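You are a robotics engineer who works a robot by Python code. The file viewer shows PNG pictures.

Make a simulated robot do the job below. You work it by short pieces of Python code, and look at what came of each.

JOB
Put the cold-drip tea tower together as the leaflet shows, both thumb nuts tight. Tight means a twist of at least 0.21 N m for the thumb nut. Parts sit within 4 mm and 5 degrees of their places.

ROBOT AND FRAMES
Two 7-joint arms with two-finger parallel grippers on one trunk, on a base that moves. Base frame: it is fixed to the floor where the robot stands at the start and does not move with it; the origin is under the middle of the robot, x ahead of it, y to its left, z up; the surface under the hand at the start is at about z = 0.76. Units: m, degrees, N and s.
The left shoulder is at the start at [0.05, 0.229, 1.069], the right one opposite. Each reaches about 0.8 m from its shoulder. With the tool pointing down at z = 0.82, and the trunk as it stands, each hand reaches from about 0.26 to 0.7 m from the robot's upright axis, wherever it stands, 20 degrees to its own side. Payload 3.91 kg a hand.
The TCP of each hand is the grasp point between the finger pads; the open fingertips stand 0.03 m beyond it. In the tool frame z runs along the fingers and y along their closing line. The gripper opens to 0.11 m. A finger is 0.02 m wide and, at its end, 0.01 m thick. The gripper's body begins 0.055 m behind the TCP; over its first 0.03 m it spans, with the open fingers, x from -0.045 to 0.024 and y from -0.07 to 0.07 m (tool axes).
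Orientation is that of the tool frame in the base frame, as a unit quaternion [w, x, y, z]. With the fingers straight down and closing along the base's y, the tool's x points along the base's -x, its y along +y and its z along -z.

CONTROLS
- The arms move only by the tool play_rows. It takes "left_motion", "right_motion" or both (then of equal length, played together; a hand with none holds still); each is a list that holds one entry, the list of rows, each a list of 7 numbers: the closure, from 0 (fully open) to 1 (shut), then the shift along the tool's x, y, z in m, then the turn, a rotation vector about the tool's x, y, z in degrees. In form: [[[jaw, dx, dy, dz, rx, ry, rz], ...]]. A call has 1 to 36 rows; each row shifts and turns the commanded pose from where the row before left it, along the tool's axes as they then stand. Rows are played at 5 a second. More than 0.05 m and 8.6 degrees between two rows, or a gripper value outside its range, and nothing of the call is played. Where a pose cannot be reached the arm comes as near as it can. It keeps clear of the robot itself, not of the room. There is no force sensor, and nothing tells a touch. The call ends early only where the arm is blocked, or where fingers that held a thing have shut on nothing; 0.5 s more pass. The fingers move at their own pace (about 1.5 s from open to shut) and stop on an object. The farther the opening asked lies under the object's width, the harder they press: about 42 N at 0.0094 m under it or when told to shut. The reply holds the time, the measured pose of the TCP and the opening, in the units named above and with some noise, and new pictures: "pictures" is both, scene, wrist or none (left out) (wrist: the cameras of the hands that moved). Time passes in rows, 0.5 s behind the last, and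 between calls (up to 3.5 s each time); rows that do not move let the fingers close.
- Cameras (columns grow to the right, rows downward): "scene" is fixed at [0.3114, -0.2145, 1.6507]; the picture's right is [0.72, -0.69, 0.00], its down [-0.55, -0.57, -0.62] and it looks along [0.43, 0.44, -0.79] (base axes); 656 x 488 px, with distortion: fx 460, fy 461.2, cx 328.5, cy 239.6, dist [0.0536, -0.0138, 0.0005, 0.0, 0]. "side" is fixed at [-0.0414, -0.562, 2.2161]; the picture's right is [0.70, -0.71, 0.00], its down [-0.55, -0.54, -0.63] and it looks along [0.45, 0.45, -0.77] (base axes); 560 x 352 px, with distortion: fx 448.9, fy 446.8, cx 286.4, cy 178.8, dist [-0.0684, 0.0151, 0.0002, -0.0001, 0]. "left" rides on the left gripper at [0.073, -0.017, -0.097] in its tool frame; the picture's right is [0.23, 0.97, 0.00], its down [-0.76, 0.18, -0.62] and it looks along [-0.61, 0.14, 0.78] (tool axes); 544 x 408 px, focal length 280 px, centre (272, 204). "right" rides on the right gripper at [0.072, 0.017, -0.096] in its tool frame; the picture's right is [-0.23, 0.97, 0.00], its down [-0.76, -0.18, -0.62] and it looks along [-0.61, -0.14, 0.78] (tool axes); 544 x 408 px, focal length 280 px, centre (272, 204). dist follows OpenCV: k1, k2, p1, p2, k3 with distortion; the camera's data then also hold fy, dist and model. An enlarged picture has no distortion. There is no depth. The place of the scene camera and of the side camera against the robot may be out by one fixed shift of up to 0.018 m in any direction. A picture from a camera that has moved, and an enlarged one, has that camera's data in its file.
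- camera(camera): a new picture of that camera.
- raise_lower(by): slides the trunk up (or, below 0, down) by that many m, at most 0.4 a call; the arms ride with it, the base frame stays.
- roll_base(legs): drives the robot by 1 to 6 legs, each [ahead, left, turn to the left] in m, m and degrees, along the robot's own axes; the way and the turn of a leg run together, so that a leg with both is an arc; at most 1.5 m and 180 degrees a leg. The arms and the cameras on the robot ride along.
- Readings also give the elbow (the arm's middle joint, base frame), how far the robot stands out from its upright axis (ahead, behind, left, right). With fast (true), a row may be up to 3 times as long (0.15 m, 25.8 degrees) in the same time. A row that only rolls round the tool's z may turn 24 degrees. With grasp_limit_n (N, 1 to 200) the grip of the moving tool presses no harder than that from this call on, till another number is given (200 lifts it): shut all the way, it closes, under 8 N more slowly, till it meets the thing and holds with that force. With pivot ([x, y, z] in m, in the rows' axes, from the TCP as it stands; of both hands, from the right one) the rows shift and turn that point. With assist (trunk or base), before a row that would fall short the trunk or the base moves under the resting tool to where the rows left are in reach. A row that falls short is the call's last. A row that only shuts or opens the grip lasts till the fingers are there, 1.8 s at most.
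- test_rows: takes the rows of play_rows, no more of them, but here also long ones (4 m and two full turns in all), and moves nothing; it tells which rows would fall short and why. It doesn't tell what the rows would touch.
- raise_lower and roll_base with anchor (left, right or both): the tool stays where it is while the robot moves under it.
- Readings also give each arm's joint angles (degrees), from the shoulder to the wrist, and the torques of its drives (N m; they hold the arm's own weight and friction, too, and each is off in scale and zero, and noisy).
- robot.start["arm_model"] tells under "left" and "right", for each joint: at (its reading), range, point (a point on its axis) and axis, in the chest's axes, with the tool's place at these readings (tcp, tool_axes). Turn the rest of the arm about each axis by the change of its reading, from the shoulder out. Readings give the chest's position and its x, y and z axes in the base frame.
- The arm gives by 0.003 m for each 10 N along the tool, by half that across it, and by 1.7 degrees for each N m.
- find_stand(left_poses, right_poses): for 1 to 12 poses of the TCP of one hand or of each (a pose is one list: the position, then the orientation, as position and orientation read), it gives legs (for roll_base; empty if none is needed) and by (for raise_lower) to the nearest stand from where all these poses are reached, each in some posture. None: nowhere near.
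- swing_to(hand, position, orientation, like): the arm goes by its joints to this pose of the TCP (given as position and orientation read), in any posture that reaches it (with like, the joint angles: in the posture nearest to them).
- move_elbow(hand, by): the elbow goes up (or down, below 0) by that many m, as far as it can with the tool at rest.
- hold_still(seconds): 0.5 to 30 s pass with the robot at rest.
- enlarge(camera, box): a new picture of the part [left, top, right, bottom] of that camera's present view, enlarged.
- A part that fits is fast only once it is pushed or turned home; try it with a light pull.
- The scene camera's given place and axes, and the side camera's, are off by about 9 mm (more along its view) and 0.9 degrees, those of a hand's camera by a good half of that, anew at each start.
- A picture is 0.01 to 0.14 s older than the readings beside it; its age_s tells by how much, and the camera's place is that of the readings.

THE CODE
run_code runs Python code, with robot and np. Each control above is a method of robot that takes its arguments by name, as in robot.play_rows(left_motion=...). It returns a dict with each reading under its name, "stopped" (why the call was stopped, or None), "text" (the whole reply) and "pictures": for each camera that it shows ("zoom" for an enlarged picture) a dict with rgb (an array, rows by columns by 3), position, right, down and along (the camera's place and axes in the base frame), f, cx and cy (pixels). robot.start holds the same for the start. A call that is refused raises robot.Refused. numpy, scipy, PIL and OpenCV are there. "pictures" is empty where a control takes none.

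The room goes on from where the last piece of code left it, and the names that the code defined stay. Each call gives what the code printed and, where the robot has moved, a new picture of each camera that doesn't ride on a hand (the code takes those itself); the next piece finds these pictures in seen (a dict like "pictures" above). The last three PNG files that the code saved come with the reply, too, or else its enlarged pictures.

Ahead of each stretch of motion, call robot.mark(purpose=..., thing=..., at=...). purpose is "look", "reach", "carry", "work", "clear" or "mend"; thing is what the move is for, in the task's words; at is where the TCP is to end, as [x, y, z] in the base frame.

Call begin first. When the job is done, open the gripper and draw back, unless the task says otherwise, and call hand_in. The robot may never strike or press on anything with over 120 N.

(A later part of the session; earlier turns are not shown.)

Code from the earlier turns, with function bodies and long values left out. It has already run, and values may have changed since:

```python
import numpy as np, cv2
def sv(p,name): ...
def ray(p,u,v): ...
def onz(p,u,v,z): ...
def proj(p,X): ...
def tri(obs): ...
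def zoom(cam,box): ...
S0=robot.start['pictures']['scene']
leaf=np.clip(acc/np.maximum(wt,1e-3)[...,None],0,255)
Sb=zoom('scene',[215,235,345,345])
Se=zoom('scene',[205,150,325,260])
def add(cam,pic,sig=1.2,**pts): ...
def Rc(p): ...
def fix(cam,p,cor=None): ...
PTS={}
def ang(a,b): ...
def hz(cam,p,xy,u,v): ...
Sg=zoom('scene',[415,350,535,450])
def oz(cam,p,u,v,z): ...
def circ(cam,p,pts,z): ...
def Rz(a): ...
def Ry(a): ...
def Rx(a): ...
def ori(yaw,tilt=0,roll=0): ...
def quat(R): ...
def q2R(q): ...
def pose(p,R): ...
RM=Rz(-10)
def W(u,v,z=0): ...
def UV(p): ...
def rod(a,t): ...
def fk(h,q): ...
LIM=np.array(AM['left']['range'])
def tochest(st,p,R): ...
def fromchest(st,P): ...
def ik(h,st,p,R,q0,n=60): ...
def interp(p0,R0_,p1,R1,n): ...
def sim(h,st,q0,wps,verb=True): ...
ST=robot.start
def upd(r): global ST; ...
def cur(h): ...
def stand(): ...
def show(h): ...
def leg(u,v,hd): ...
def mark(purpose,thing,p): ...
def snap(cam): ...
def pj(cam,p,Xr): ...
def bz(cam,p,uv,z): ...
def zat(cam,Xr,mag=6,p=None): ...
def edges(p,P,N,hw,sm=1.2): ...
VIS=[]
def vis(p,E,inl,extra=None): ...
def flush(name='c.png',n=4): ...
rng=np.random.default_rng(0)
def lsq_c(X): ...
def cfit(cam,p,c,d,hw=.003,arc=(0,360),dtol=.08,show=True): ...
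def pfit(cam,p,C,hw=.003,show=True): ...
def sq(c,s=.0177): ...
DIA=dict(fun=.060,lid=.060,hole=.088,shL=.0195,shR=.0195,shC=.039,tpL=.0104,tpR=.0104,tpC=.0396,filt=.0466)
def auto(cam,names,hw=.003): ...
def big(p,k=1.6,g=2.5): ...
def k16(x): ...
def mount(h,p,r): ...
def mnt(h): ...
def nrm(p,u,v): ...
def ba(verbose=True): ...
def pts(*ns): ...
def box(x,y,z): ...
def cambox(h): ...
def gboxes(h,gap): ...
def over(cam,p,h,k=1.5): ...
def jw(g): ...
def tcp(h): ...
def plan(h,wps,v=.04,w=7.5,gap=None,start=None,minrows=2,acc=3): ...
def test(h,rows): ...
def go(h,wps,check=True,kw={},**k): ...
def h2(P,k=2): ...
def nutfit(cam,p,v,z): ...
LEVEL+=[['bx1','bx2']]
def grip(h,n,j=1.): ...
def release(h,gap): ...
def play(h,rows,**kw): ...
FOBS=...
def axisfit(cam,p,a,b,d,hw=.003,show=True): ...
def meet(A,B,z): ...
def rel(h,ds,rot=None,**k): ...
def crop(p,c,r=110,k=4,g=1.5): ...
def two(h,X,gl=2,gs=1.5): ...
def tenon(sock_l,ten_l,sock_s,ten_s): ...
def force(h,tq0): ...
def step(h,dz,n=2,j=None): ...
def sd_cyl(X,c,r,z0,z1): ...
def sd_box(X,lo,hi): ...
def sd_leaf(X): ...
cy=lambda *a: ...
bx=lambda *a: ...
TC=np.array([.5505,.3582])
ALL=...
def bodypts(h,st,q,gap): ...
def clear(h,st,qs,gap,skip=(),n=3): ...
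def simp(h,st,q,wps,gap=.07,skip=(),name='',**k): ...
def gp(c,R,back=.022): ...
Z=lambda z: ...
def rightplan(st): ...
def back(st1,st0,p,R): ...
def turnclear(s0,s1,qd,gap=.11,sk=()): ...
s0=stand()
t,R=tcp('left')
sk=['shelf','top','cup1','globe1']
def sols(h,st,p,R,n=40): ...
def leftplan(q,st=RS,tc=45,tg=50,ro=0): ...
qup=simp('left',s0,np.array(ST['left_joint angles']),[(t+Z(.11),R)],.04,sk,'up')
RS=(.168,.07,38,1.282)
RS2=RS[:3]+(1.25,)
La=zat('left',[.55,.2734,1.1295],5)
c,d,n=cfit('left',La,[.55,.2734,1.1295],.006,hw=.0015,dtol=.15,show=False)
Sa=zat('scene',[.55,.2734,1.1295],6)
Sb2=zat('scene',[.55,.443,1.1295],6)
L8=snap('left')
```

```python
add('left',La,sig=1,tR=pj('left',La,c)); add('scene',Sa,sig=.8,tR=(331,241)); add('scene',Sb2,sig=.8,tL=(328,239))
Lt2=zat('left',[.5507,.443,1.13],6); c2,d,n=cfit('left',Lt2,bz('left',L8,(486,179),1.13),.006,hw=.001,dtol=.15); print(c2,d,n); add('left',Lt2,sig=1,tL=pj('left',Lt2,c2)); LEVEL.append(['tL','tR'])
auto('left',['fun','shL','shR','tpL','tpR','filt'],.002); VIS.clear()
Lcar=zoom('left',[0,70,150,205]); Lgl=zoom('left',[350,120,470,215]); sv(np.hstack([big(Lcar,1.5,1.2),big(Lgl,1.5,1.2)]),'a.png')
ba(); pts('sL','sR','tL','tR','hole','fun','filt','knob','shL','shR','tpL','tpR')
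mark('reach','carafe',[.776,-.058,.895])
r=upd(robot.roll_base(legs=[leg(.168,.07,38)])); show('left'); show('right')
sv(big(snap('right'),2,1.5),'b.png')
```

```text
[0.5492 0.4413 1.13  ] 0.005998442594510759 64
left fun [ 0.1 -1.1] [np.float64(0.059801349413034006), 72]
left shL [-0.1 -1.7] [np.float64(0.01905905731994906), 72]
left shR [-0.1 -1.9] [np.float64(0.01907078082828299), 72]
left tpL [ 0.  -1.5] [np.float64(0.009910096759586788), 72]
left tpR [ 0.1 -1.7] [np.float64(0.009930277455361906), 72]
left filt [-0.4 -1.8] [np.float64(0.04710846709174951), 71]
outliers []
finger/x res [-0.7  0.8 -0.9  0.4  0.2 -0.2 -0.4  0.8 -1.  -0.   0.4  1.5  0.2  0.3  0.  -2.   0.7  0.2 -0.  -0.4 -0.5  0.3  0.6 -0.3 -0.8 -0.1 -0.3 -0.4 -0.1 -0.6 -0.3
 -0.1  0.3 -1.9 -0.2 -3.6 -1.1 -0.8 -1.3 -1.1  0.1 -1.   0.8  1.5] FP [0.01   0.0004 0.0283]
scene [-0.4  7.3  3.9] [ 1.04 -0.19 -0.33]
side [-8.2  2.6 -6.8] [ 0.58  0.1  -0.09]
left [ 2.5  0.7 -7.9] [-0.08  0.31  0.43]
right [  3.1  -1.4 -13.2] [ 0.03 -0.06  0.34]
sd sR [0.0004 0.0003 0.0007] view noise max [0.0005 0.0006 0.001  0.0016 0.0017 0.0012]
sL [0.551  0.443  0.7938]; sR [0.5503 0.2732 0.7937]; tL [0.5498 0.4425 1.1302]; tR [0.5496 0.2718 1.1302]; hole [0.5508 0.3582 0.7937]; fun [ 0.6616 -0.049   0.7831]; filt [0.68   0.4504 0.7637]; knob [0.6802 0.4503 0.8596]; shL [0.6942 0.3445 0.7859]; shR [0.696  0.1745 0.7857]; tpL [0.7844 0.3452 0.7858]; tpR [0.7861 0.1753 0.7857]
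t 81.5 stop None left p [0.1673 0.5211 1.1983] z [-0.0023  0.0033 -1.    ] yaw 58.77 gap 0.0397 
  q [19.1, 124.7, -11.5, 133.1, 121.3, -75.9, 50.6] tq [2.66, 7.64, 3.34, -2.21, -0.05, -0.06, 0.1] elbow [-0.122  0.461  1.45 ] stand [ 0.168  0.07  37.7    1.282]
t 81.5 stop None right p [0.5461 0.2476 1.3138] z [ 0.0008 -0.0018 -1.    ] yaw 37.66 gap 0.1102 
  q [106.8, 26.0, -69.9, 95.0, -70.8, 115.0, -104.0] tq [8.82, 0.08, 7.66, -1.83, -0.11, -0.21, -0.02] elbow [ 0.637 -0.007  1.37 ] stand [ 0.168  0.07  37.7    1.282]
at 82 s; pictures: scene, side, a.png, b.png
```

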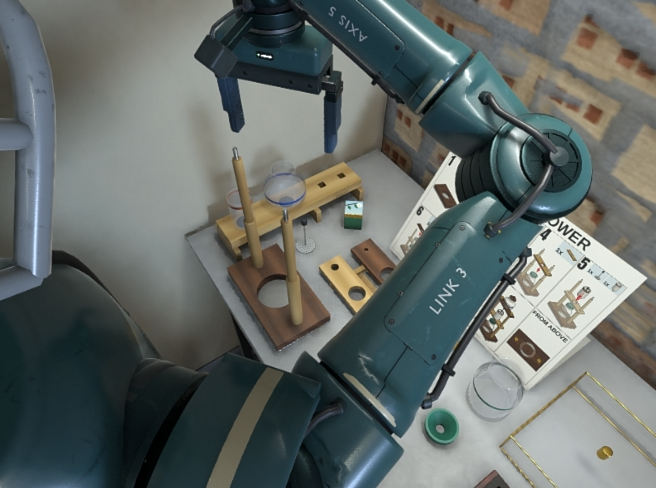

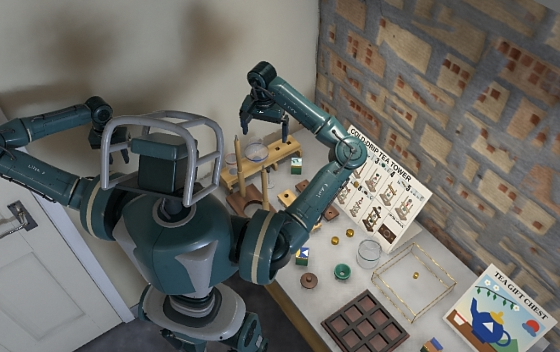

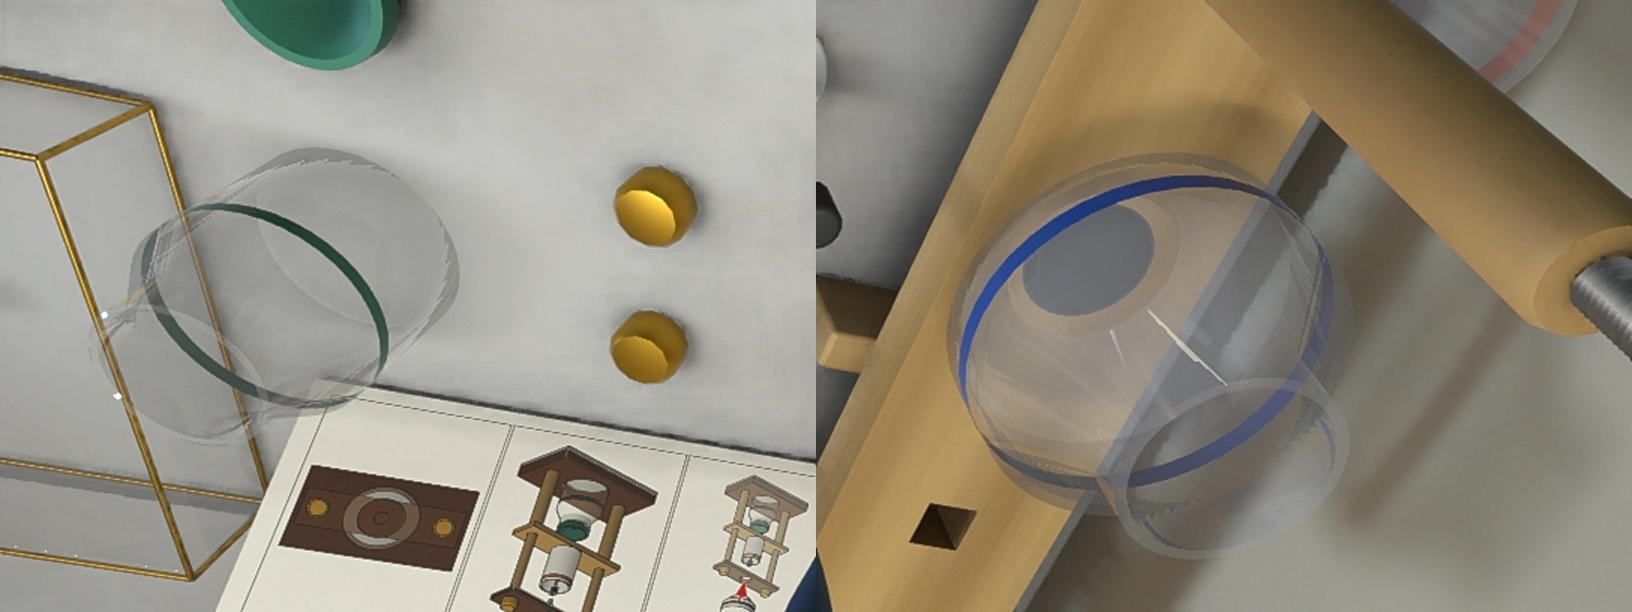

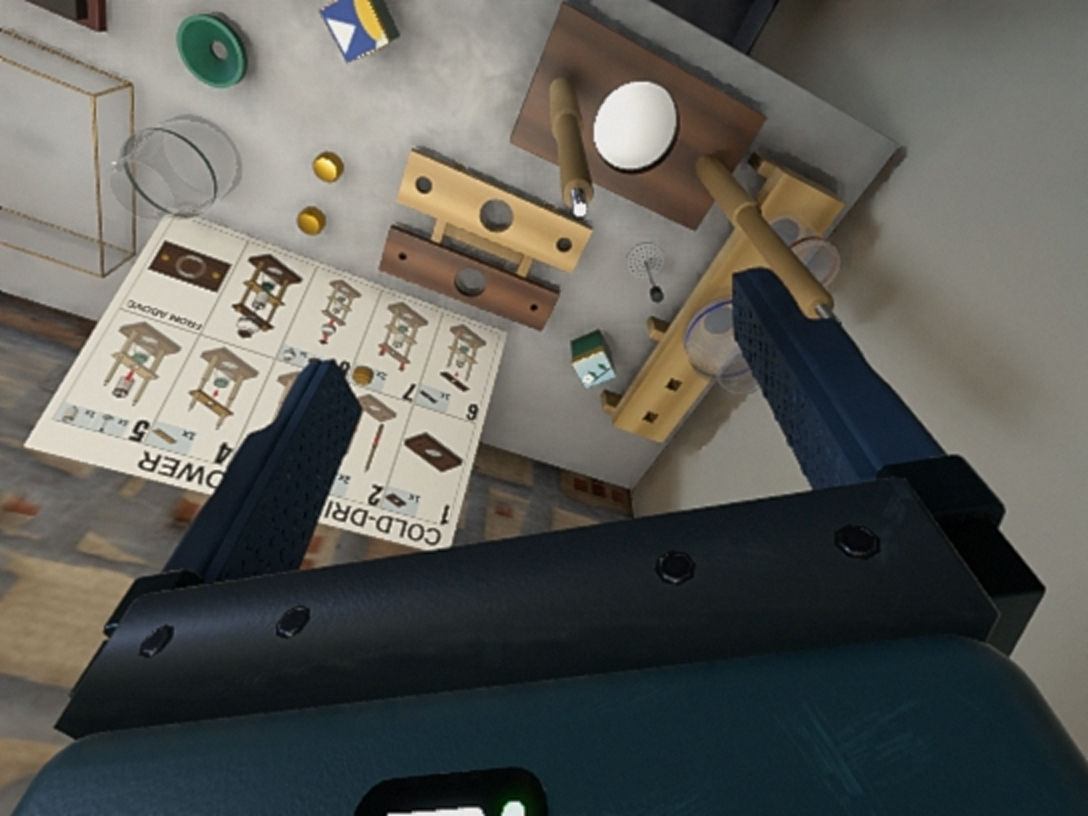

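```python
DIA.update(tR=.006,tL=.006,shL=.019,shR=.019,tpL=.01,tpR=.01,hole=.087)
auto('right',['fun','shL','shC','shR','tpL','tpC','tpR','filt','hole'],.002); auto('right',['tR'],.0008); VIS.clear()
add('left',Lcar,sig=1.5,carT=h2((172,376),1.5),covT=h2((39,157),1.5),covB=h2((151,105),1.5)); add('scene',Sg,sig=1.5,carT=(486,116),covT=(499,415),covB=(448,468))
add('left',Lgl,sig=1.5,gloT=h2((1230-816,468),1.5)); add('scene',Se,sig=1.5,gloT=(406,83))
ba(); pts('sL','sR','tL','tR','hole','fun','carT','covT','covB','gloT','cupT','knob')
for z in(.825,.83,.835):
    print(z,UV([*circ('left',Lcar,h2([(215,207),(300,228),(360,280),(385,345),(305,403),(210,368),(152,290)],1.5),z)[0],z]),UV([*circ('scene',Sg,[(324,160),(360,238),(470,290),(555,165),(450,70)],z)[0],z]))
RS=stand(); ALL['chest']=bx([UV(PTS['covT'])[0]-.003,-.38,.76],[.95,UV(PTS['covT'])[1]+.005,UV(PTS['covT'])[2]+.002])
rightplan(RS)
pk,Rk=[.41,.48,1.185],ori(-12,52)
ss=sols('left',RS,pk,Rk,200); ss=[q for q in ss if abs(q[6])<90]; QP=min(ss,key=lambda q:abs(q[1]-21)); print(QP.round())
print('swing',clear('left',RS,[np.array(ST['left_joint angles'])*(1-f)+QP*f for f in np.linspace(0,1,25)],.04,sk)); leftplan(QP,RS,55,55)
sv(cv2.resize(leaf[130:230,810:1075],None,fx=4,fy=4,interpolation=cv2.INTER_CUBIC).clip(0,255),'a.png')
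```

```text
right fun [0.6 0.2] [np.float64(0.06000304813647822), 72]
right shL [0.1 0.3] [np.float64(0.018974474685409127), 72]
right shC [0.2 0.3] [np.float64(0.03880241834698315), 72]
right shR [0.3 0.4] [np.float64(0.019045156961257373), 72]
right tpL [-0.2  0.3] [np.float64(0.009883423695949876), 72]
right tpC [0.3 0.3] [np.float64(0.03949093559547624), 67]
right tpR [0.1 0.5] [np.float64(0.009997673419362876), 72]
right filt [-0.1 -0.1] [np.float64(0.047066653934847165), 70]
right hole [0.3 0.5] [np.float64(0.0873618728644997), 68]
right tR [1.2 0.7] [np.float64(0.006235304250279351), 36]
outliers []
finger/x res [-0.8  0.6 -1.   0.2  0.2 -0.2 -0.3  0.9 -0.6  0.4  0.7  1.8  0.   1.  -0.2 -1.5  0.6  0.1  0.  -0.5 -0.4  0.3  0.5 -0.4 -0.8 -0.1 -0.3 -0.5 -0.3 -0.8 -0.2
 -0.2  0.4 -2.  -0.5 -3.4 -1.  -0.9 -1.5 -1.1 -0.1 -1.1  0.7  1.5] FP [0.01   0.0004 0.0283]
scene [0.6 6.4 3.8] [ 0.99 -0.25 -0.33]
side [-6.9  1.3 -6.9] [ 0.54  0.06 -0.09]
left [ 2.5  0.8 -7.9] [-0.03  0.3   0.4 ]
right [  3.1  -1.7 -13.6] [-0.04 -0.07  0.32]
sd sR [0.0003 0.0003 0.0007] view noise max [0.0006 0.001  0.0009 0.0016 0.0014 0.0011]
sL [0.5508 0.443  0.794 ]; sR [0.5502 0.2731 0.794 ]; tL [0.5503 0.443  1.13  ]; tR [0.5502 0.2722 1.13  ]; hole [0.5507 0.3582 0.7939]; fun [ 0.6617 -0.0491  0.7833]; carT [ 0.7734 -0.0596  0.8863]; covT [ 0.7309 -0.1295  0.8243]; covB [ 0.7316 -0.1298  0.7602]; gloT [0.688  0.5494 0.9323]; cupT [0.573  0.5479 0.9077]; knob [0.6799 0.4499 0.8602]
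0.825 [ 0.7771 -0.0626  0.825 ] [ 0.7779 -0.0582  0.825 ]
0.83 [ 0.7739 -0.0593  0.83  ] [ 0.7753 -0.0588  0.83  ]
0.835 [ 0.7707 -0.0559  0.835 ] [ 0.7726 -0.0594  0.835 ]
(np.float64(0.16847140665386268), np.float64(0.06961232031809338), 37.7, np.float64(1.2816)) [ 0.3481 -0.081   1.2816]
carafe  n19 err 0.0001 [  57   62  -84   52  -62   81 -132] elb [ 0.62 -0.21  1.2 ] [(0.042, 'chest', 'finger'), (0.075, 'leaf', 'body'), (0.106, 'nutB', 'finger')]
place   n20 err 0.0001 [ 67  10 -89  52 -76  76 -99] elb [0.59 0.06 1.16] [(0.02, 'postR', 'finger'), (0.024, 'postL', 'finger'), (0.052, 'chest', 'finger')]
funnel  n20 err 0.0000 [  44   66  -90   73  -61   58 -126] elb [ 0.59 -0.24  1.18] [(0.021, 'postR', 'finger'), (0.022, 'chest', 'body'), (0.025, 'postL', 'finger')]
place   n19 err 0.0001 [ 68  12 -88  55 -76  77 -97] elb [0.6  0.06 1.17] [(0.02, 'postR', 'finger'), (0.024, 'postL', 'finger'), (0.025, 'chest', 'body')]
shelf   n17 err 0.0000 [ 28  50 -66  74 -52  22 -86] elb [ 0.57 -0.2   1.1 ] [(0.016, 'nutA', 'body'), (0.022, 'postR', 'finger'), (0.024, 'postL', 'finger')]
place   n22 err 0.0001 [  55   54  -90  120 -150   31   35] elb [ 0.62 -0.17  1.17] [(0.014, 'postR', 'finger'), (0.025, 'nutA', 'body'), (0.039, 'box2', 'body')]
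filter  n17 err 0.0000 [ 63   9 -93  40 -73  32 -45] elb [0.59 0.06 1.14] [(0.009, 'postR', 'finger'), (0.033, 'globe0', 'finger'), (0.043, 'rack', 'finger')]
place   n18 err 0.0000 [ 85  17 -89  69 -65  84 -85] elb [0.63 0.04 1.25] [(0.021, 'postR', 'body'), (0.032, 'postL', 'body'), (0.033, 'globe0', 'finger')]
top     n18 err 0.0000 [  40   41  -70   46  -38   38 -100] elb [ 0.59 -0.13  1.1 ] [(0.01, 'leaf', 'finger'), (0.016, 'cup1', 'finger'), (0.016, 'nutB', 'body')]
place   n18 err 0.0001 [  85   59  -91  133 -121   42   33] elb [ 0.64 -0.18  1.27] [(0.009, 'postR', 'finger'), (0.021, 'leaf', 'finger'), (0.025, 'nutB', 'body')]
nutA    n23 err 0.0001 [  64   49 -108   77 -101   50 -138] elb [ 0.64 -0.14  1.18] [(0.014, 'postR', 'finger'), (0.031, 'nutB', 'finger'), (0.068, 'plates', 'body')]
nutL    n23 err 0.0239 [  92   -4  -80   54  -93   99 -172] elb [0.57 0.14 1.3 ] [(0.032, 'nutB', 'finger'), (0.046, 'postR', 'finger'), (0.076, 'plates', 'body')]
nutR    n11 err 0.0273 [  85   26  -72  103  -91  106 -156] elb [0.65 0.   1.26] [(0.097, 'cup1', 'finger'), (0.158, 'wall', 'wrist'), (0.168, 'shelf', 'finger')]
[ 29.  26.  -0. 128.  64. -99.  -8.]
swing [(0.029, 'wall', 'elbow'), (0.114, 'postL', 'finger'), (0.201, 'postR', 'finger')]
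cup     n12 err 0.0001 [ 22   7 -10  74  44 -49 -42] elb [0.15 0.39 1.  ] [(0.029, 'shelf', 'finger'), (0.04, 'postL', 'finger'), (0.043, 'wall', 'body')]
place   n15 err 0.0001 [ 11   0 -27 116  13 -71  -7] elb [0.13 0.32 0.98] [(0.029, 'shelf', 'body'), (0.03, 'postL', 'finger'), (0.03, 'postR', 'finger')]
wait    n9 err 0.0001 [ 15  15   0 137  43 -95  -7] elb [0.1  0.41 1.  ] [(0.025, 'postL', 'finger'), (0.025, 'postR', 'finger'), (0.05, 'shelf', 'finger')]
globe   n13 err 0.0001 [ 42  -2 -10  49  39 -44 -43] elb [0.25 0.4  1.06] [(0.033, 'shelf', 'body'), (0.042, 'postL', 'finger'), (0.043, 'wall', 'finger')]
place   n21 err 0.0001 [  43   -3  -25  123   22 -105    9] elb [0.26 0.4  1.07] [(0.03, 'top', 'body'), (0.036, 'shelf', 'body'), (0.042, 'wall', 'body')]
at 82 s; pictures: a.png
```

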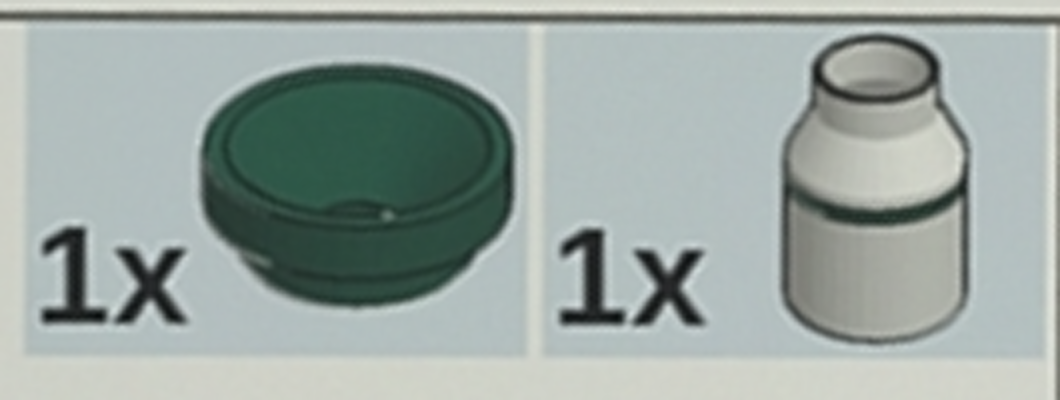

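```python
mark('reach','tea cup',pk)
r=upd(robot.swing_to(hand='left',position=[float(x) for x in W(*pk)],orientation=quat(RM@Rk),like=[float(x) for x in QP])); show('left')
Ra=ori(-30,-30); CAR=np.array([.774,-.0593,.8863]); g=gp(CAR-Z(.0093),Ra,.0236)
mark('reach','carafe',g)
go('right',[([.72,.0,1.06],ori(-20,-26)),(g+Z(.05),Ra)],gap=.082)
Rz1=zat('right',CAR,1.8); sv(big(Rz1,2,1.5),'a.png'); sv(big(snap('left'),1.5,1.3),'b.png')
```

```text
t 83.9 stop None left p [0.4111 0.4792 1.1854] z [ 0.77   -0.1649 -0.6164] yaw -12.23 gap 0.0397 
  q [53.4, 68.3, -44.4, 128.4, 82.1, -54.6, 5.2] tq [8.0, 4.37, 4.7, 1.19, -0.13, 0.84, 0.07] elbow [-0.019  0.573  1.218] stand [ 0.168  0.07  37.7    1.282]
t 87.8 stop None right p [ 0.7852 -0.0653  0.9456] z [-0.4321  0.2525 -0.8658] yaw -29.99 gap 0.0821 
  q [75.1, 68.5, -103.8, 60.9, -55.1, 80.8, -129.6] tq [6.83, 3.18, 6.62, -0.77, 0.15, 0.16, 0.02] elbow [ 0.622 -0.224  1.244] stand [ 0.168  0.07  37.7    1.281]
at 88 s; pictures: scene, side, a.png, b.png
```

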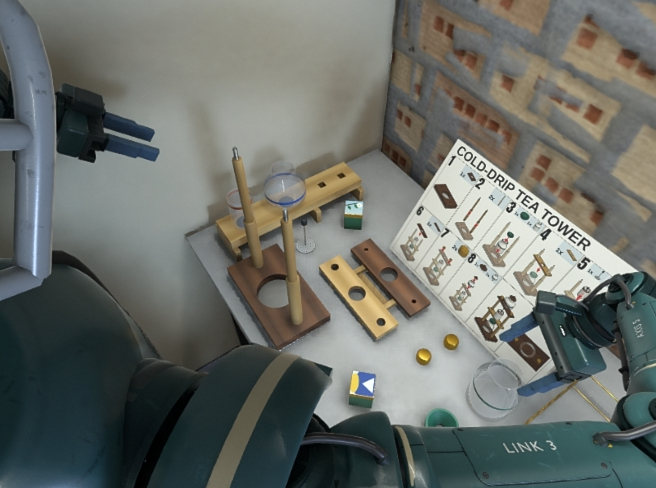

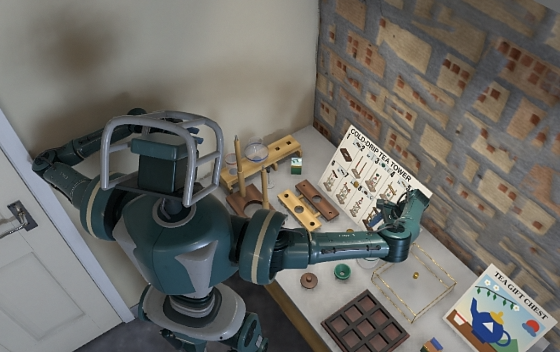

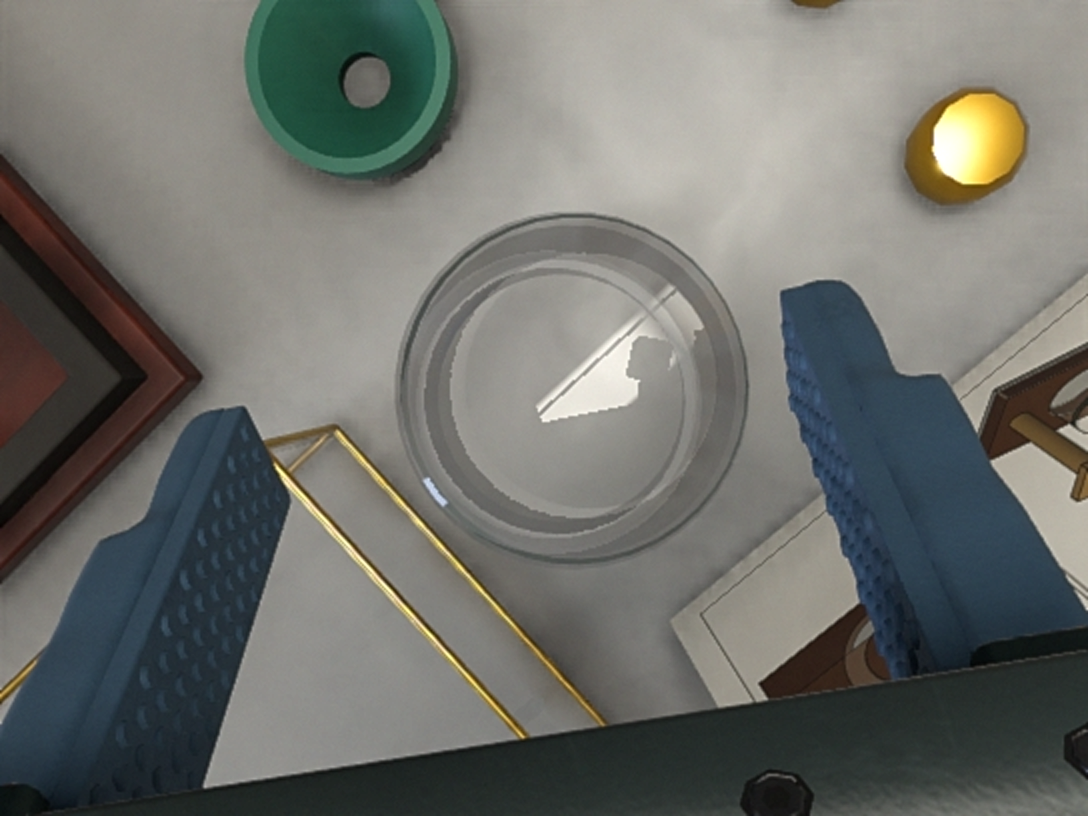

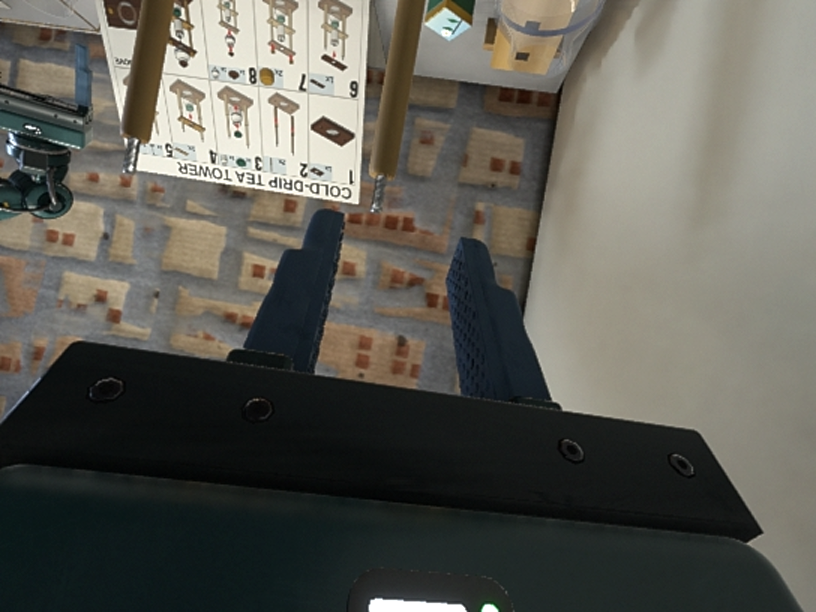

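```python
E=UV(ST['left_elbow']); De=zat('side',E,3); im=big(De,1.8,1.4); c=pj('side',De,E)*1.8; sc=De['f']*1.8/((W(*E)-De['position'])@De['along'])
for rr in(.002,.05,.07): cv2.circle(im,tuple(map(int,c)),int(rr*sc),(255,255,0),1)
sv(im,'a.png'); print(ST['stands out'],tochest(stand(),E,np.eye(3))[0],ST['left_joint torques'])
im=big(S0,2,1.7)
for v,col in((.62,(255,0,0)),(.64,(0,255,0)),(.66,(0,0,255))):
    P=pj('scene',S0,[[u,v,0] for u in np.linspace(-.25,.5,20)])*2; cv2.polylines(im,[P.astype(np.int32)],False,col,1)
sv(cv2.resize(im[640:,:600],None,fx=2,fy=2,interpolation=cv2.INTER_CUBIC),'b.png')
for q in sorted(ss,key=lambda q:q[1])[::3]: print(q.round(),fromchest(RS,fk('left',q)[2][3]).round(3))
```

```text
[0.488, 0.295, 0.583, 0.625] [ 0.16    0.5103 -0.0646] [8.16, 3.76, 4.51, 0.92, -0.13, 0.76, 0.07]
[ 29.  26.  -0. 128.  64. -99.  -8.] [0.104 0.483 1.048]
[ 30.  39.  -7. 128.  70. -87.  -3.] [0.06  0.518 1.081]
[ 35.  53. -18. 128.  76. -72.   1.] [0.016 0.551 1.136]
[ 41.  61. -28. 128.  79. -64.   3.] [-0.003  0.564  1.173]
[ 44.  64. -33. 128.  80. -61.   4.] [-0.009  0.568  1.189]
[ 53.  68. -43. 128.  82. -55.   5.] [-0.018  0.573  1.216]
[ 120.   72. -119.  128.   91.  -33.    7.] [-0.03   0.573  1.328]
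[ 87.  74. -82. 128.  87. -42.   7.] [-0.029  0.576  1.279]
[ 92.  74. -88. 128.  88. -41.   7.] [-0.03   0.576  1.286]
[-34. 118.  30. 128. 101. -18.   3.] [-0.018  0.556  1.399]
[-26. 129.  16. 128. 131.  -7. -22.] [0.004 0.533 1.452]
[-23. 137.  10. 128.  38.   6.  75.] [0.025 0.512 1.485]
at 88 s; pictures: a.png, b.png
```

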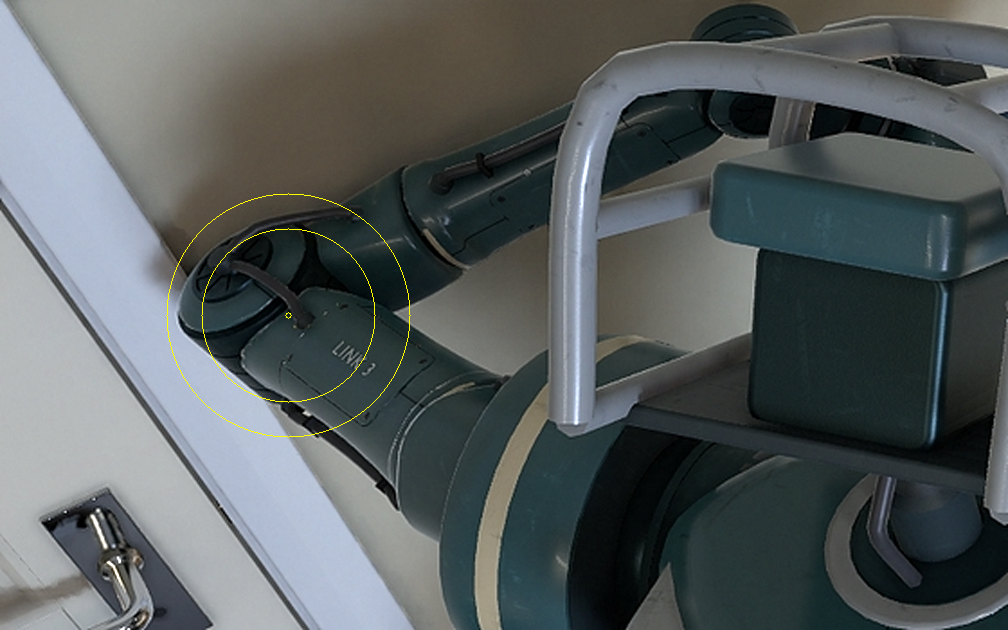

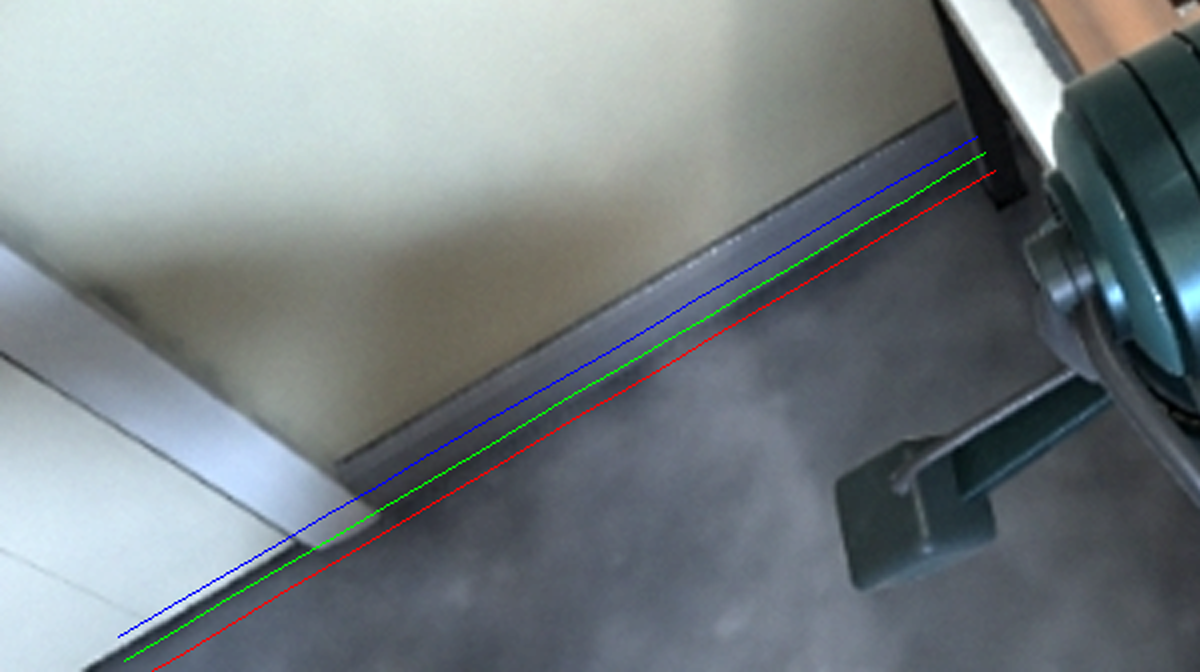

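```python
mark('reach','tea cup',pk)
r=upd(robot.move_elbow(hand='left',by=-0.165)); show('left')
c,d,n=cfit('right',Rz1,[.774,-.0593,.8315],.0845,hw=.002); print(c,d,n)
add('right',Rz1,sig=.7,nB=h2((979,139)),covB=h2((336,428)))
FOBS+=[('right',Rz1,1,-1,.0821,*h2((244,405))),('right',Rz1,-1,-1,.0821,*h2((292,499))),('right',Rz1,1,1,.0821,*h2((780,291)))]
CAR[:2]=c[:2]; g=gp(CAR-Z(.0093),Ra,.0236); assert np.linalg.norm(CAR[:2]-[.774,-.0593])<.003
mark('reach','carafe',g)
go('right',[(g,Ra)],v=.02)
sv(np.hstack([big(snap('right'),1.2,1.5)[:489],zat('scene',CAR,5)['rgb']]),'a.png'); VIS.clear()
```

```text
t 89.6 stop None left p [0.4091 0.4801 1.1854] z [ 0.7718 -0.1613 -0.615 ] yaw -11.97 gap 0.0397 
  q [28.9, 28.9, -1.5, 128.4, 65.1, -96.3, -7.1] tq [8.92, 3.52, 1.76, 3.06, -0.03, 0.75, 0.06] elbow [0.089 0.489 1.053] stand [ 0.168  0.07  37.7    1.282]
[ 0.7741 -0.0586  0.8315] 0.08514255621157685 63
t 91.0 stop None right p [ 0.7831 -0.0646  0.8976] z [-0.4308  0.2504 -0.867 ] yaw -29.98 gap 0.0821 
  q [68.0, 63.5, -103.4, 53.7, -52.3, 77.0, -134.5] tq [6.89, 3.48, 5.93, -1.75, 0.23, 0.2, -0.05] elbow [ 0.625 -0.206  1.218] stand [ 0.168  0.07  37.7    1.282]
at 91 s; pictures: scene, side, a.png
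```

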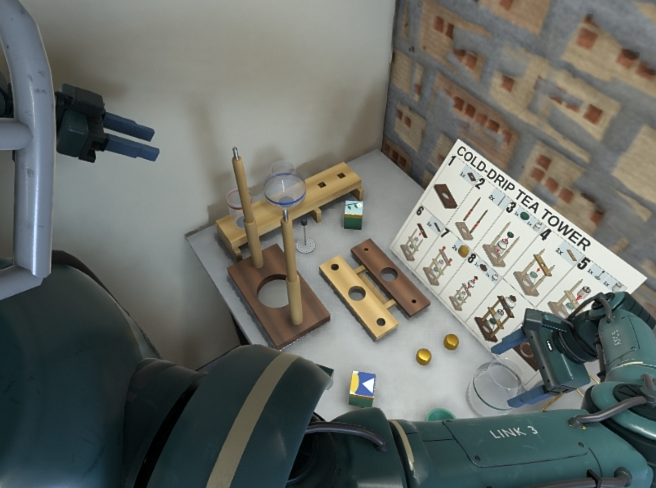

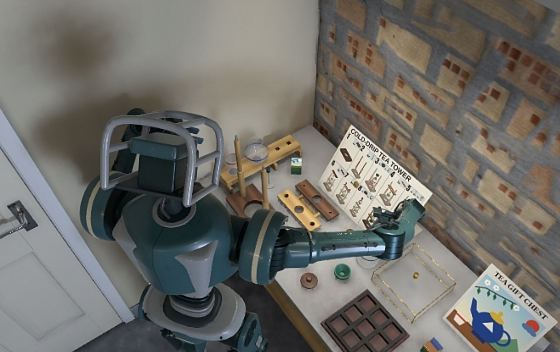

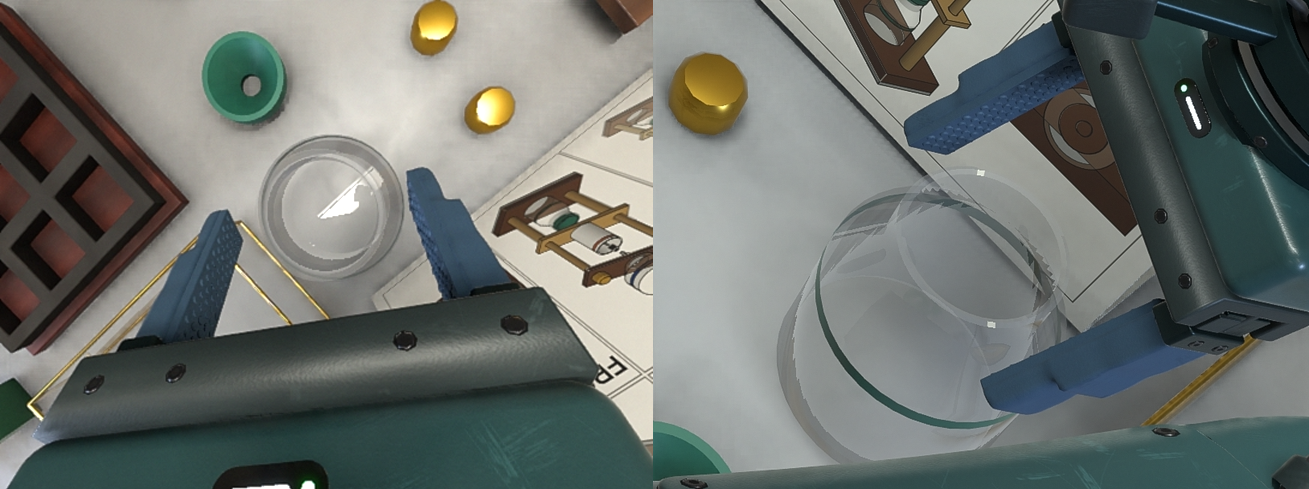

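```python
gq=grip('right',25); assert .054<gq<.062
t,R=tcp('right'); inh=R.T@(CAR-t); inh[1]=0; print(inh)
Rb_=ori(-8,-30); HC=UV(PTS['hole'])
T=np.r_[HC[:2],CAR[2]+.008]-Rb_@inh
mark('carry','carafe',T)
wps=[(t+Z(.055),Ra),([.71,.23,.957],Rb_),([.645,.345,.957],Rb_),(T+Z(.05),Rb_),(T+Z(.036),Rb_)]
go('right',wps); tq0=np.array(ST['right_joint torques'])
Rz1=zat('right',np.r_[HC[:2],.85],1.8); sv(big(Rz1,2,1.5),'a.png'); Sa=zat('scene',np.r_[HC[:2],.84],5); sv(big(Sa,1.6,1.3),'b.png')
```

```text
gap 0.0573 t 92.4
[0.0034 0.     0.0159]
t 96.7 stop None right p [0.5612 0.3574 0.9426] z [-0.501   0.0657 -0.863 ] yaw -8.14 gap 0.0573 
  q [77.7, 12.1, -104.1, 57.6, -59.4, 71.0, -97.8] tq [11.51, -0.54, 7.84, 0.34, 0.41, -0.13, -0.03] elbow [0.612 0.068 1.21 ] stand [ 0.168  0.07  37.7    1.282]
at 97 s; pictures: scene, side, a.png, b.png
```

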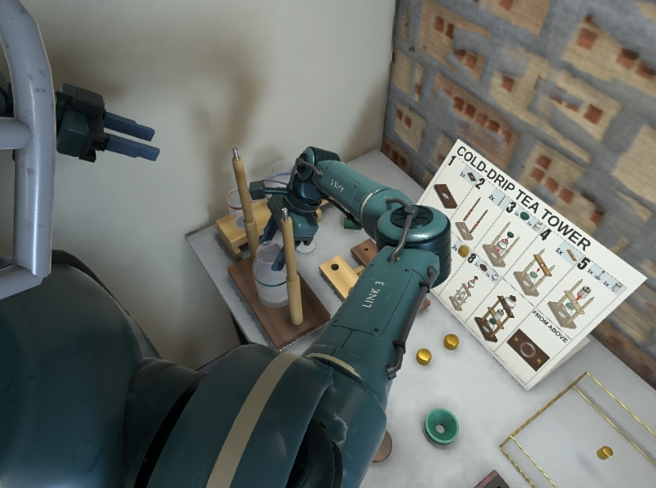

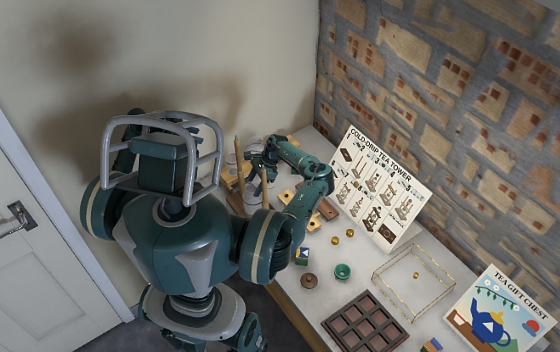

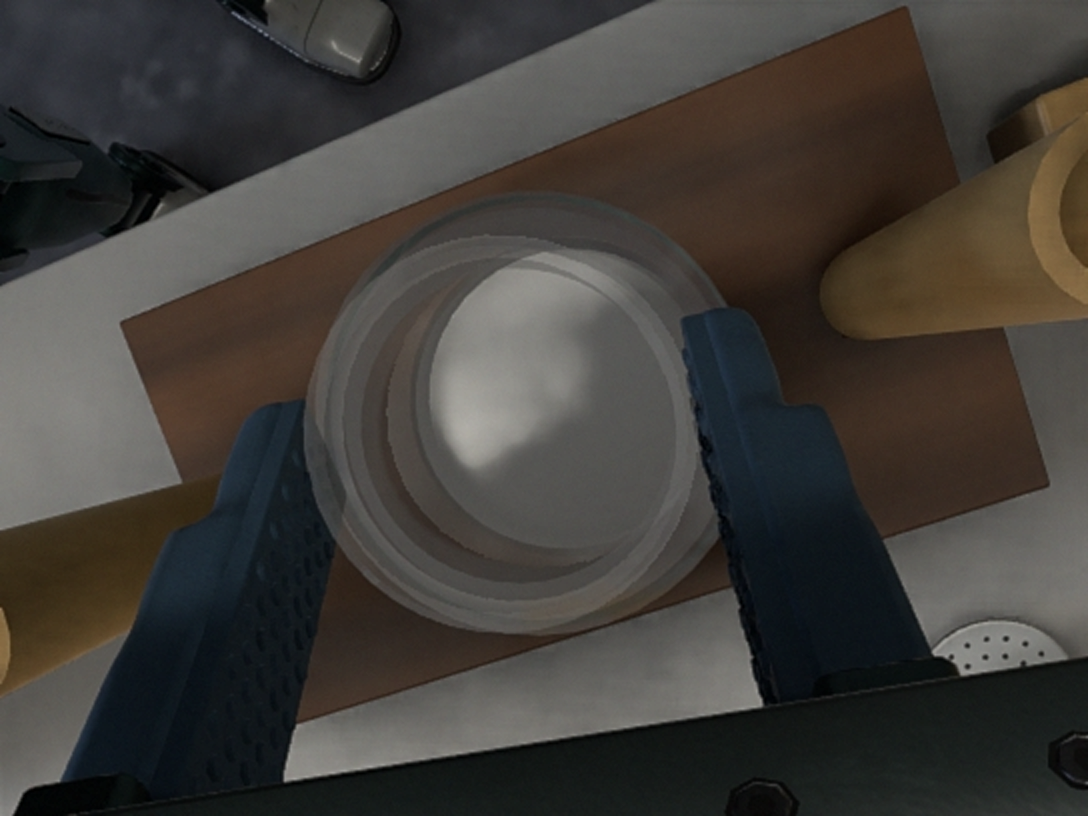

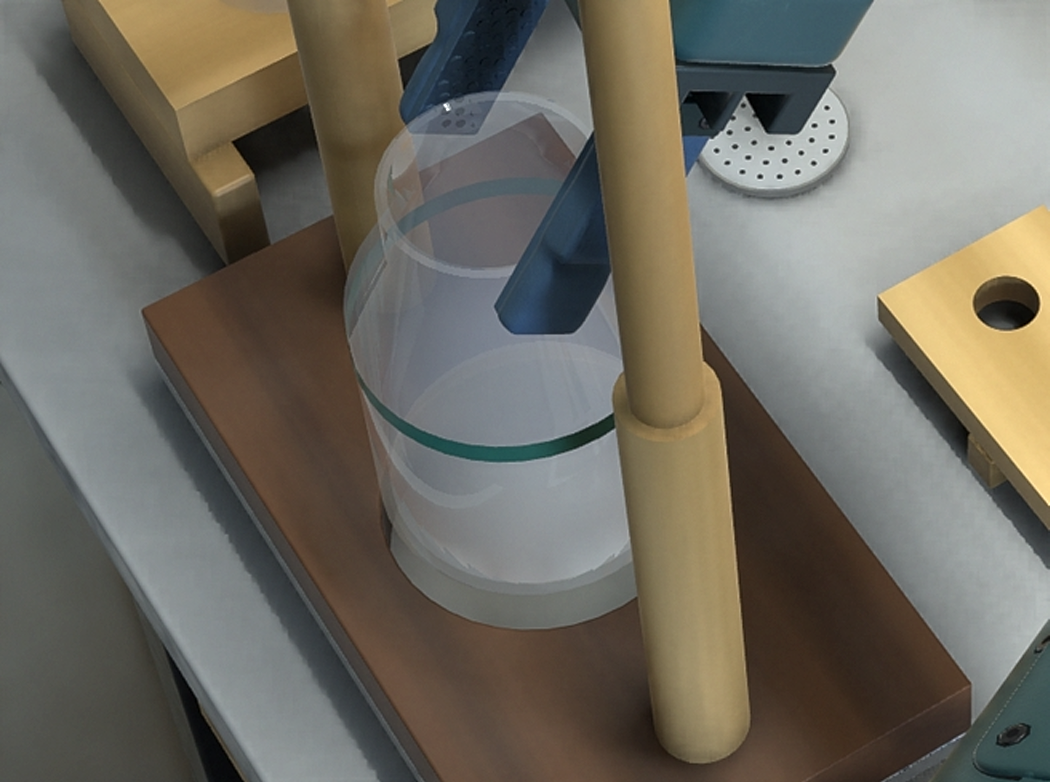

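```python
def ring(im,cam,p,c,d,k,col):
    a=np.linspace(0,2*np.pi,60); P=pj(cam,p,np.array(c)+d/2*np.c_[np.cos(a),np.sin(a),0*a])*k+(k-1)/2
    for x in P: cv2.circle(im,(int(round(x[0])),int(round(x[1]))),1,col,-1)
def uc(cam,p,P,z): c,d=circ(cam,p,P,z); return UV([*c,z]),round(float(d),4)
t,R=tcp('right'); m=t+R@inh; print(m)
print('corners',bz('right',Rz1,h2([(120,323),(908,5),(1050,486)]),.794),UV(PTS['A']),UV(PTS['B']))
print('hole',uc('right',Rz1,h2([(388,410),(405,335),(410,490),(470,548),(550,566)]),.794),uc('scene',Sa,h2([(381,510),(400,567),(460,616),(530,630),(610,612)],1.6),.794))
print('band',uc('scene',Sa,h2([(362,382),(410,432),(500,454),(560,446),(612,422),(520,186),(430,207)],1.6),m[2]-.0548),uc('right',Rz1,h2([(345,303),(420,225),(535,190),(650,222),(722,300)]),m[2]-.053))
print('mouth',uc('scene',Sa,h2([(375,190),(490,91),(570,118),(400,245),(490,278)],1.6),m[2]),uc('right',Rz1,h2([(304,425),(490,236),(400,262),(350,560),(505,633)]),m[2]))
print('foot',uc('scene',Sa,h2([(391,505),(415,550),(470,586),(530,594),(590,582),(630,557)],1.6),m[2]-.1255),uc('right',Rz1,h2([(414,405),(425,345),(435,470),(490,528),(570,549)]),m[2]-.1255))
ims=[]
for cam,p,k in(('right',Rz1,1.8),('scene',Sa,1.5)):
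    im=big(p,k,1.6); ring(im,cam,p,np.r_[HC[:2],.794],.087,k,(255,255,0)); ring(im,cam,p,m,.058,k,(255,0,0)); ring(im,cam,p,m-Z(.0548),.085,k,(0,255,0)); ring(im,cam,p,m-Z(.1255),.084,k,(0,255,255)); ims.append(im[:730,100:850])
sv(np.hstack(ims),'a.png')
```

```text
[0.551  0.3592 0.9308]
corners [[0.4862 0.2438 0.794 ]
 [0.4868 0.4731 0.794 ]
 [0.6158 0.4724 0.794 ]] [0.4861 0.4716 0.794 ] [0.6151 0.4721 0.794 ]
hole (array([0.5518, 0.3506, 0.794 ]), 0.0876) (array([0.5501, 0.3575, 0.794 ]), 0.0866)
band (array([0.5503, 0.3576, 0.876 ]), 0.0841) (array([0.5508, 0.3584, 0.8778]), 0.0855)
mouth (array([0.5502, 0.3585, 0.9308]), 0.056) (array([0.5517, 0.3593, 0.9308]), 0.0574)
foot (array([0.5492, 0.3578, 0.8053]), 0.078) (array([0.5506, 0.3589, 0.8053]), 0.0808)
at 97 s; pictures: a.png
```

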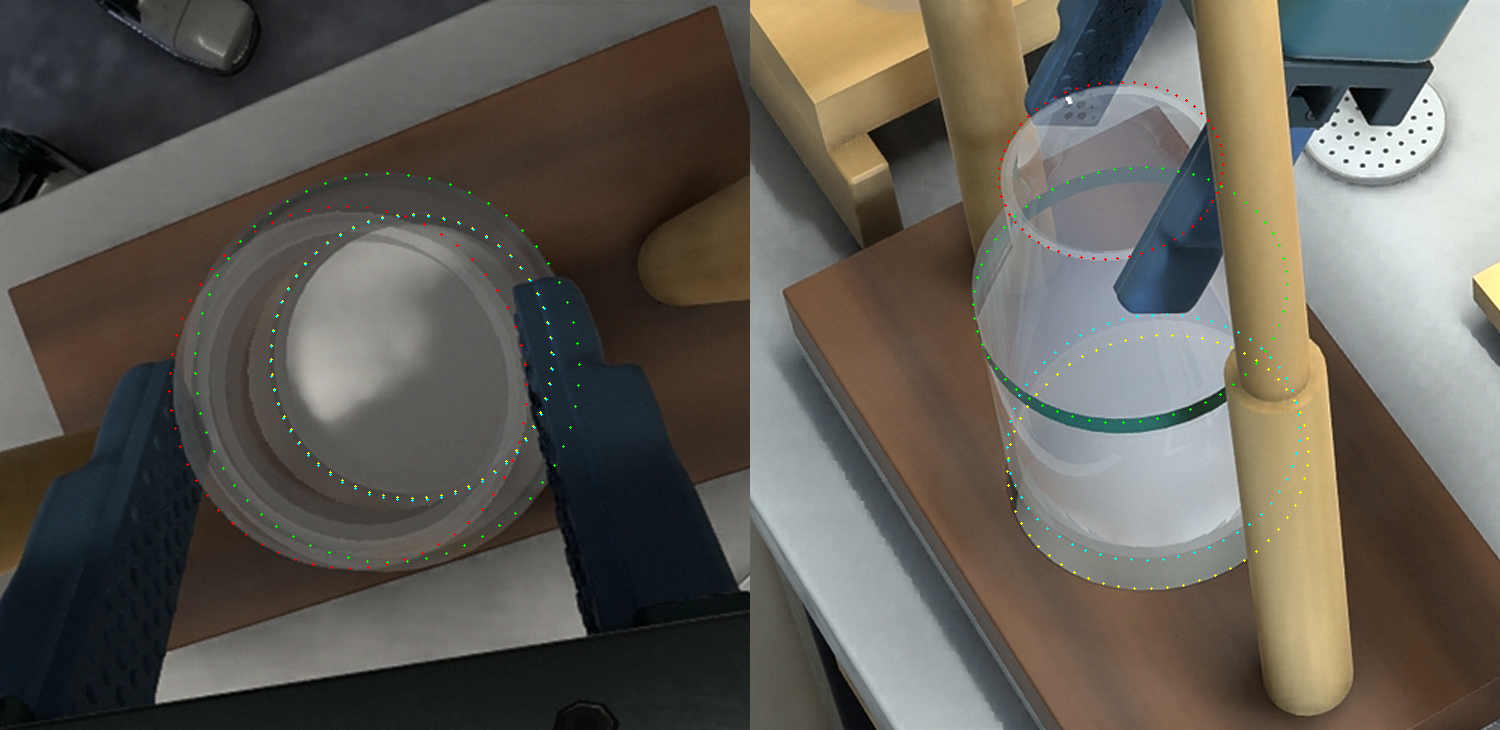

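```python
zf=min(np.arange(.76,.78,.0002),key=lambda z:sum((np.linalg.norm(bz('scene',Sb,[(320,198),(260,220),(380,217)],z)[:,:2]-HC[:2],axis=1)-.0435)**2)); print('floor',zf)
rel('right',[[0,0,-.016]],v=.008); f=force('right',tq0); print(f); assert f[2]>-6
rel('right',[[0,0,zf-(.8053-.016)-.0008]],v=.008); print(force('right',tq0))
Sa=zat('scene',np.r_[HC[:2],.84],5); sv(big(Sa,1.3,1.3),'a.png')
```

```text
floor 0.7705999999999988
t 98.0 stop None right p [0.5628 0.3578 0.9268] z [-0.501   0.0657 -0.863 ] yaw -8.14 gap 0.0573 
  q [75.8, 11.1, -104.2, 55.1, -59.8, 70.5, -99.5] tq [11.75, -1.27, 7.78, 0.51, 0.43, -0.1, 0.0] elbow [0.607 0.069 1.203] stand [ 0.168  0.07  37.7    1.282]
[-0.4  0.1  0. ]
t 99.2 stop None right p [0.5619 0.3579 0.9086] z [-0.5011  0.0652 -0.8629] yaw -8.03 gap 0.0573 
  q [73.7, 9.8, -104.3, 52.1, -60.2, 69.9, -101.3] tq [11.01, -1.17, 6.88, -0.48, 0.3, -0.12, -0.06] elbow [0.605 0.074 1.193] stand [ 0.168  0.07  37.7    1.282]
[ 0.2 -0.1 -1.9]
at 99 s; pictures: scene, side, a.png
```

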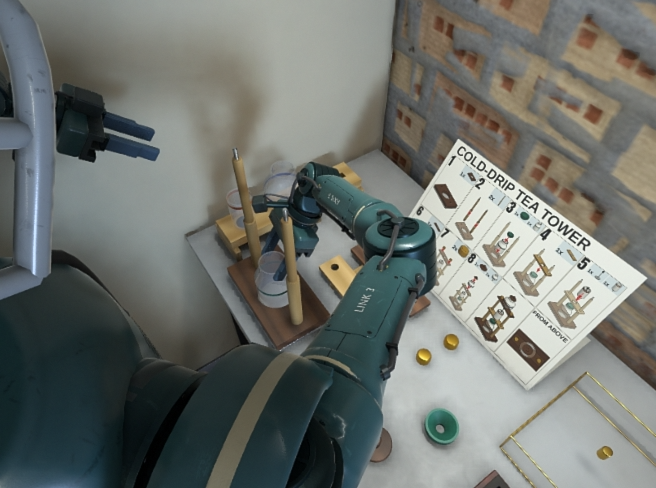

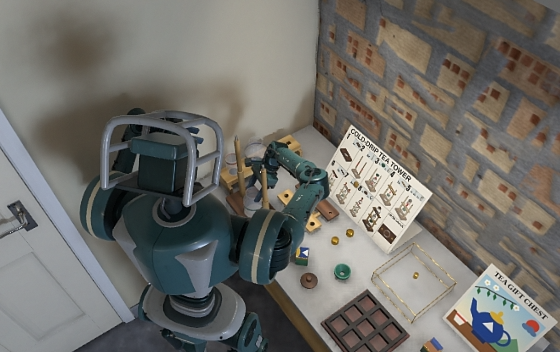

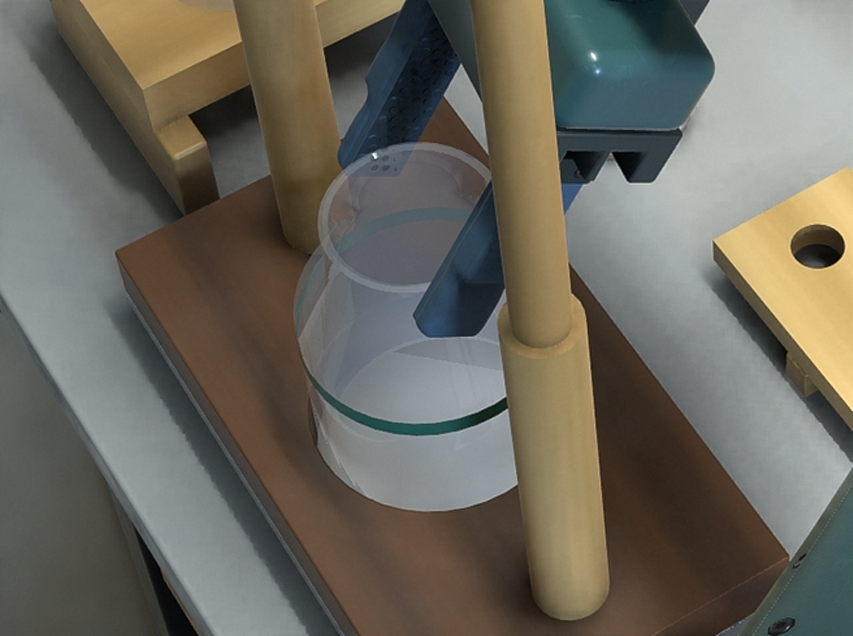

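```python
mark('clear','carafe',[.62,.355,.95])
release('right',.073); t,R=tcp('right')
FUN=UV(PTS['fun']); g=gp(FUN-Z(.004),Ra,.026)
mark('reach','funnel',g)
go('right',[(t+[.022,-.002,.035],Rb_),([.66,.335,.95],Rb_),([.685,.12,.90],ori(-22,-30)),(g+Z(.04),Ra)],gap=.078)
Rz1=zat('right',FUN,3); c,d,n=cfit('right',Rz1,FUN,.06,show=False); print(c,d,n,FUN); sv(big(snap('right'),1.5,1.5),'a.png')
```

```text
gap 0.0735 t 99.8
t 103.4 stop None right p [ 0.6734 -0.0569  0.8411] z [-0.4311  0.2584 -0.8645] yaw -30.12 gap 0.0762 
  q [61.7, 71.8, -108.3, 80.1, -55.7, 56.3, -125.6] tq [5.55, 4.59, 6.08, 0.1, 0.11, 0.35, 0.02] elbow [ 0.603 -0.248  1.22 ] stand [ 0.168  0.07  37.7    1.281]
[ 0.6615 -0.0491  0.7833] 0.05984831430468835 72 [ 0.6617 -0.0491  0.7833]
at 103 s; pictures: scene, side, a.png
```

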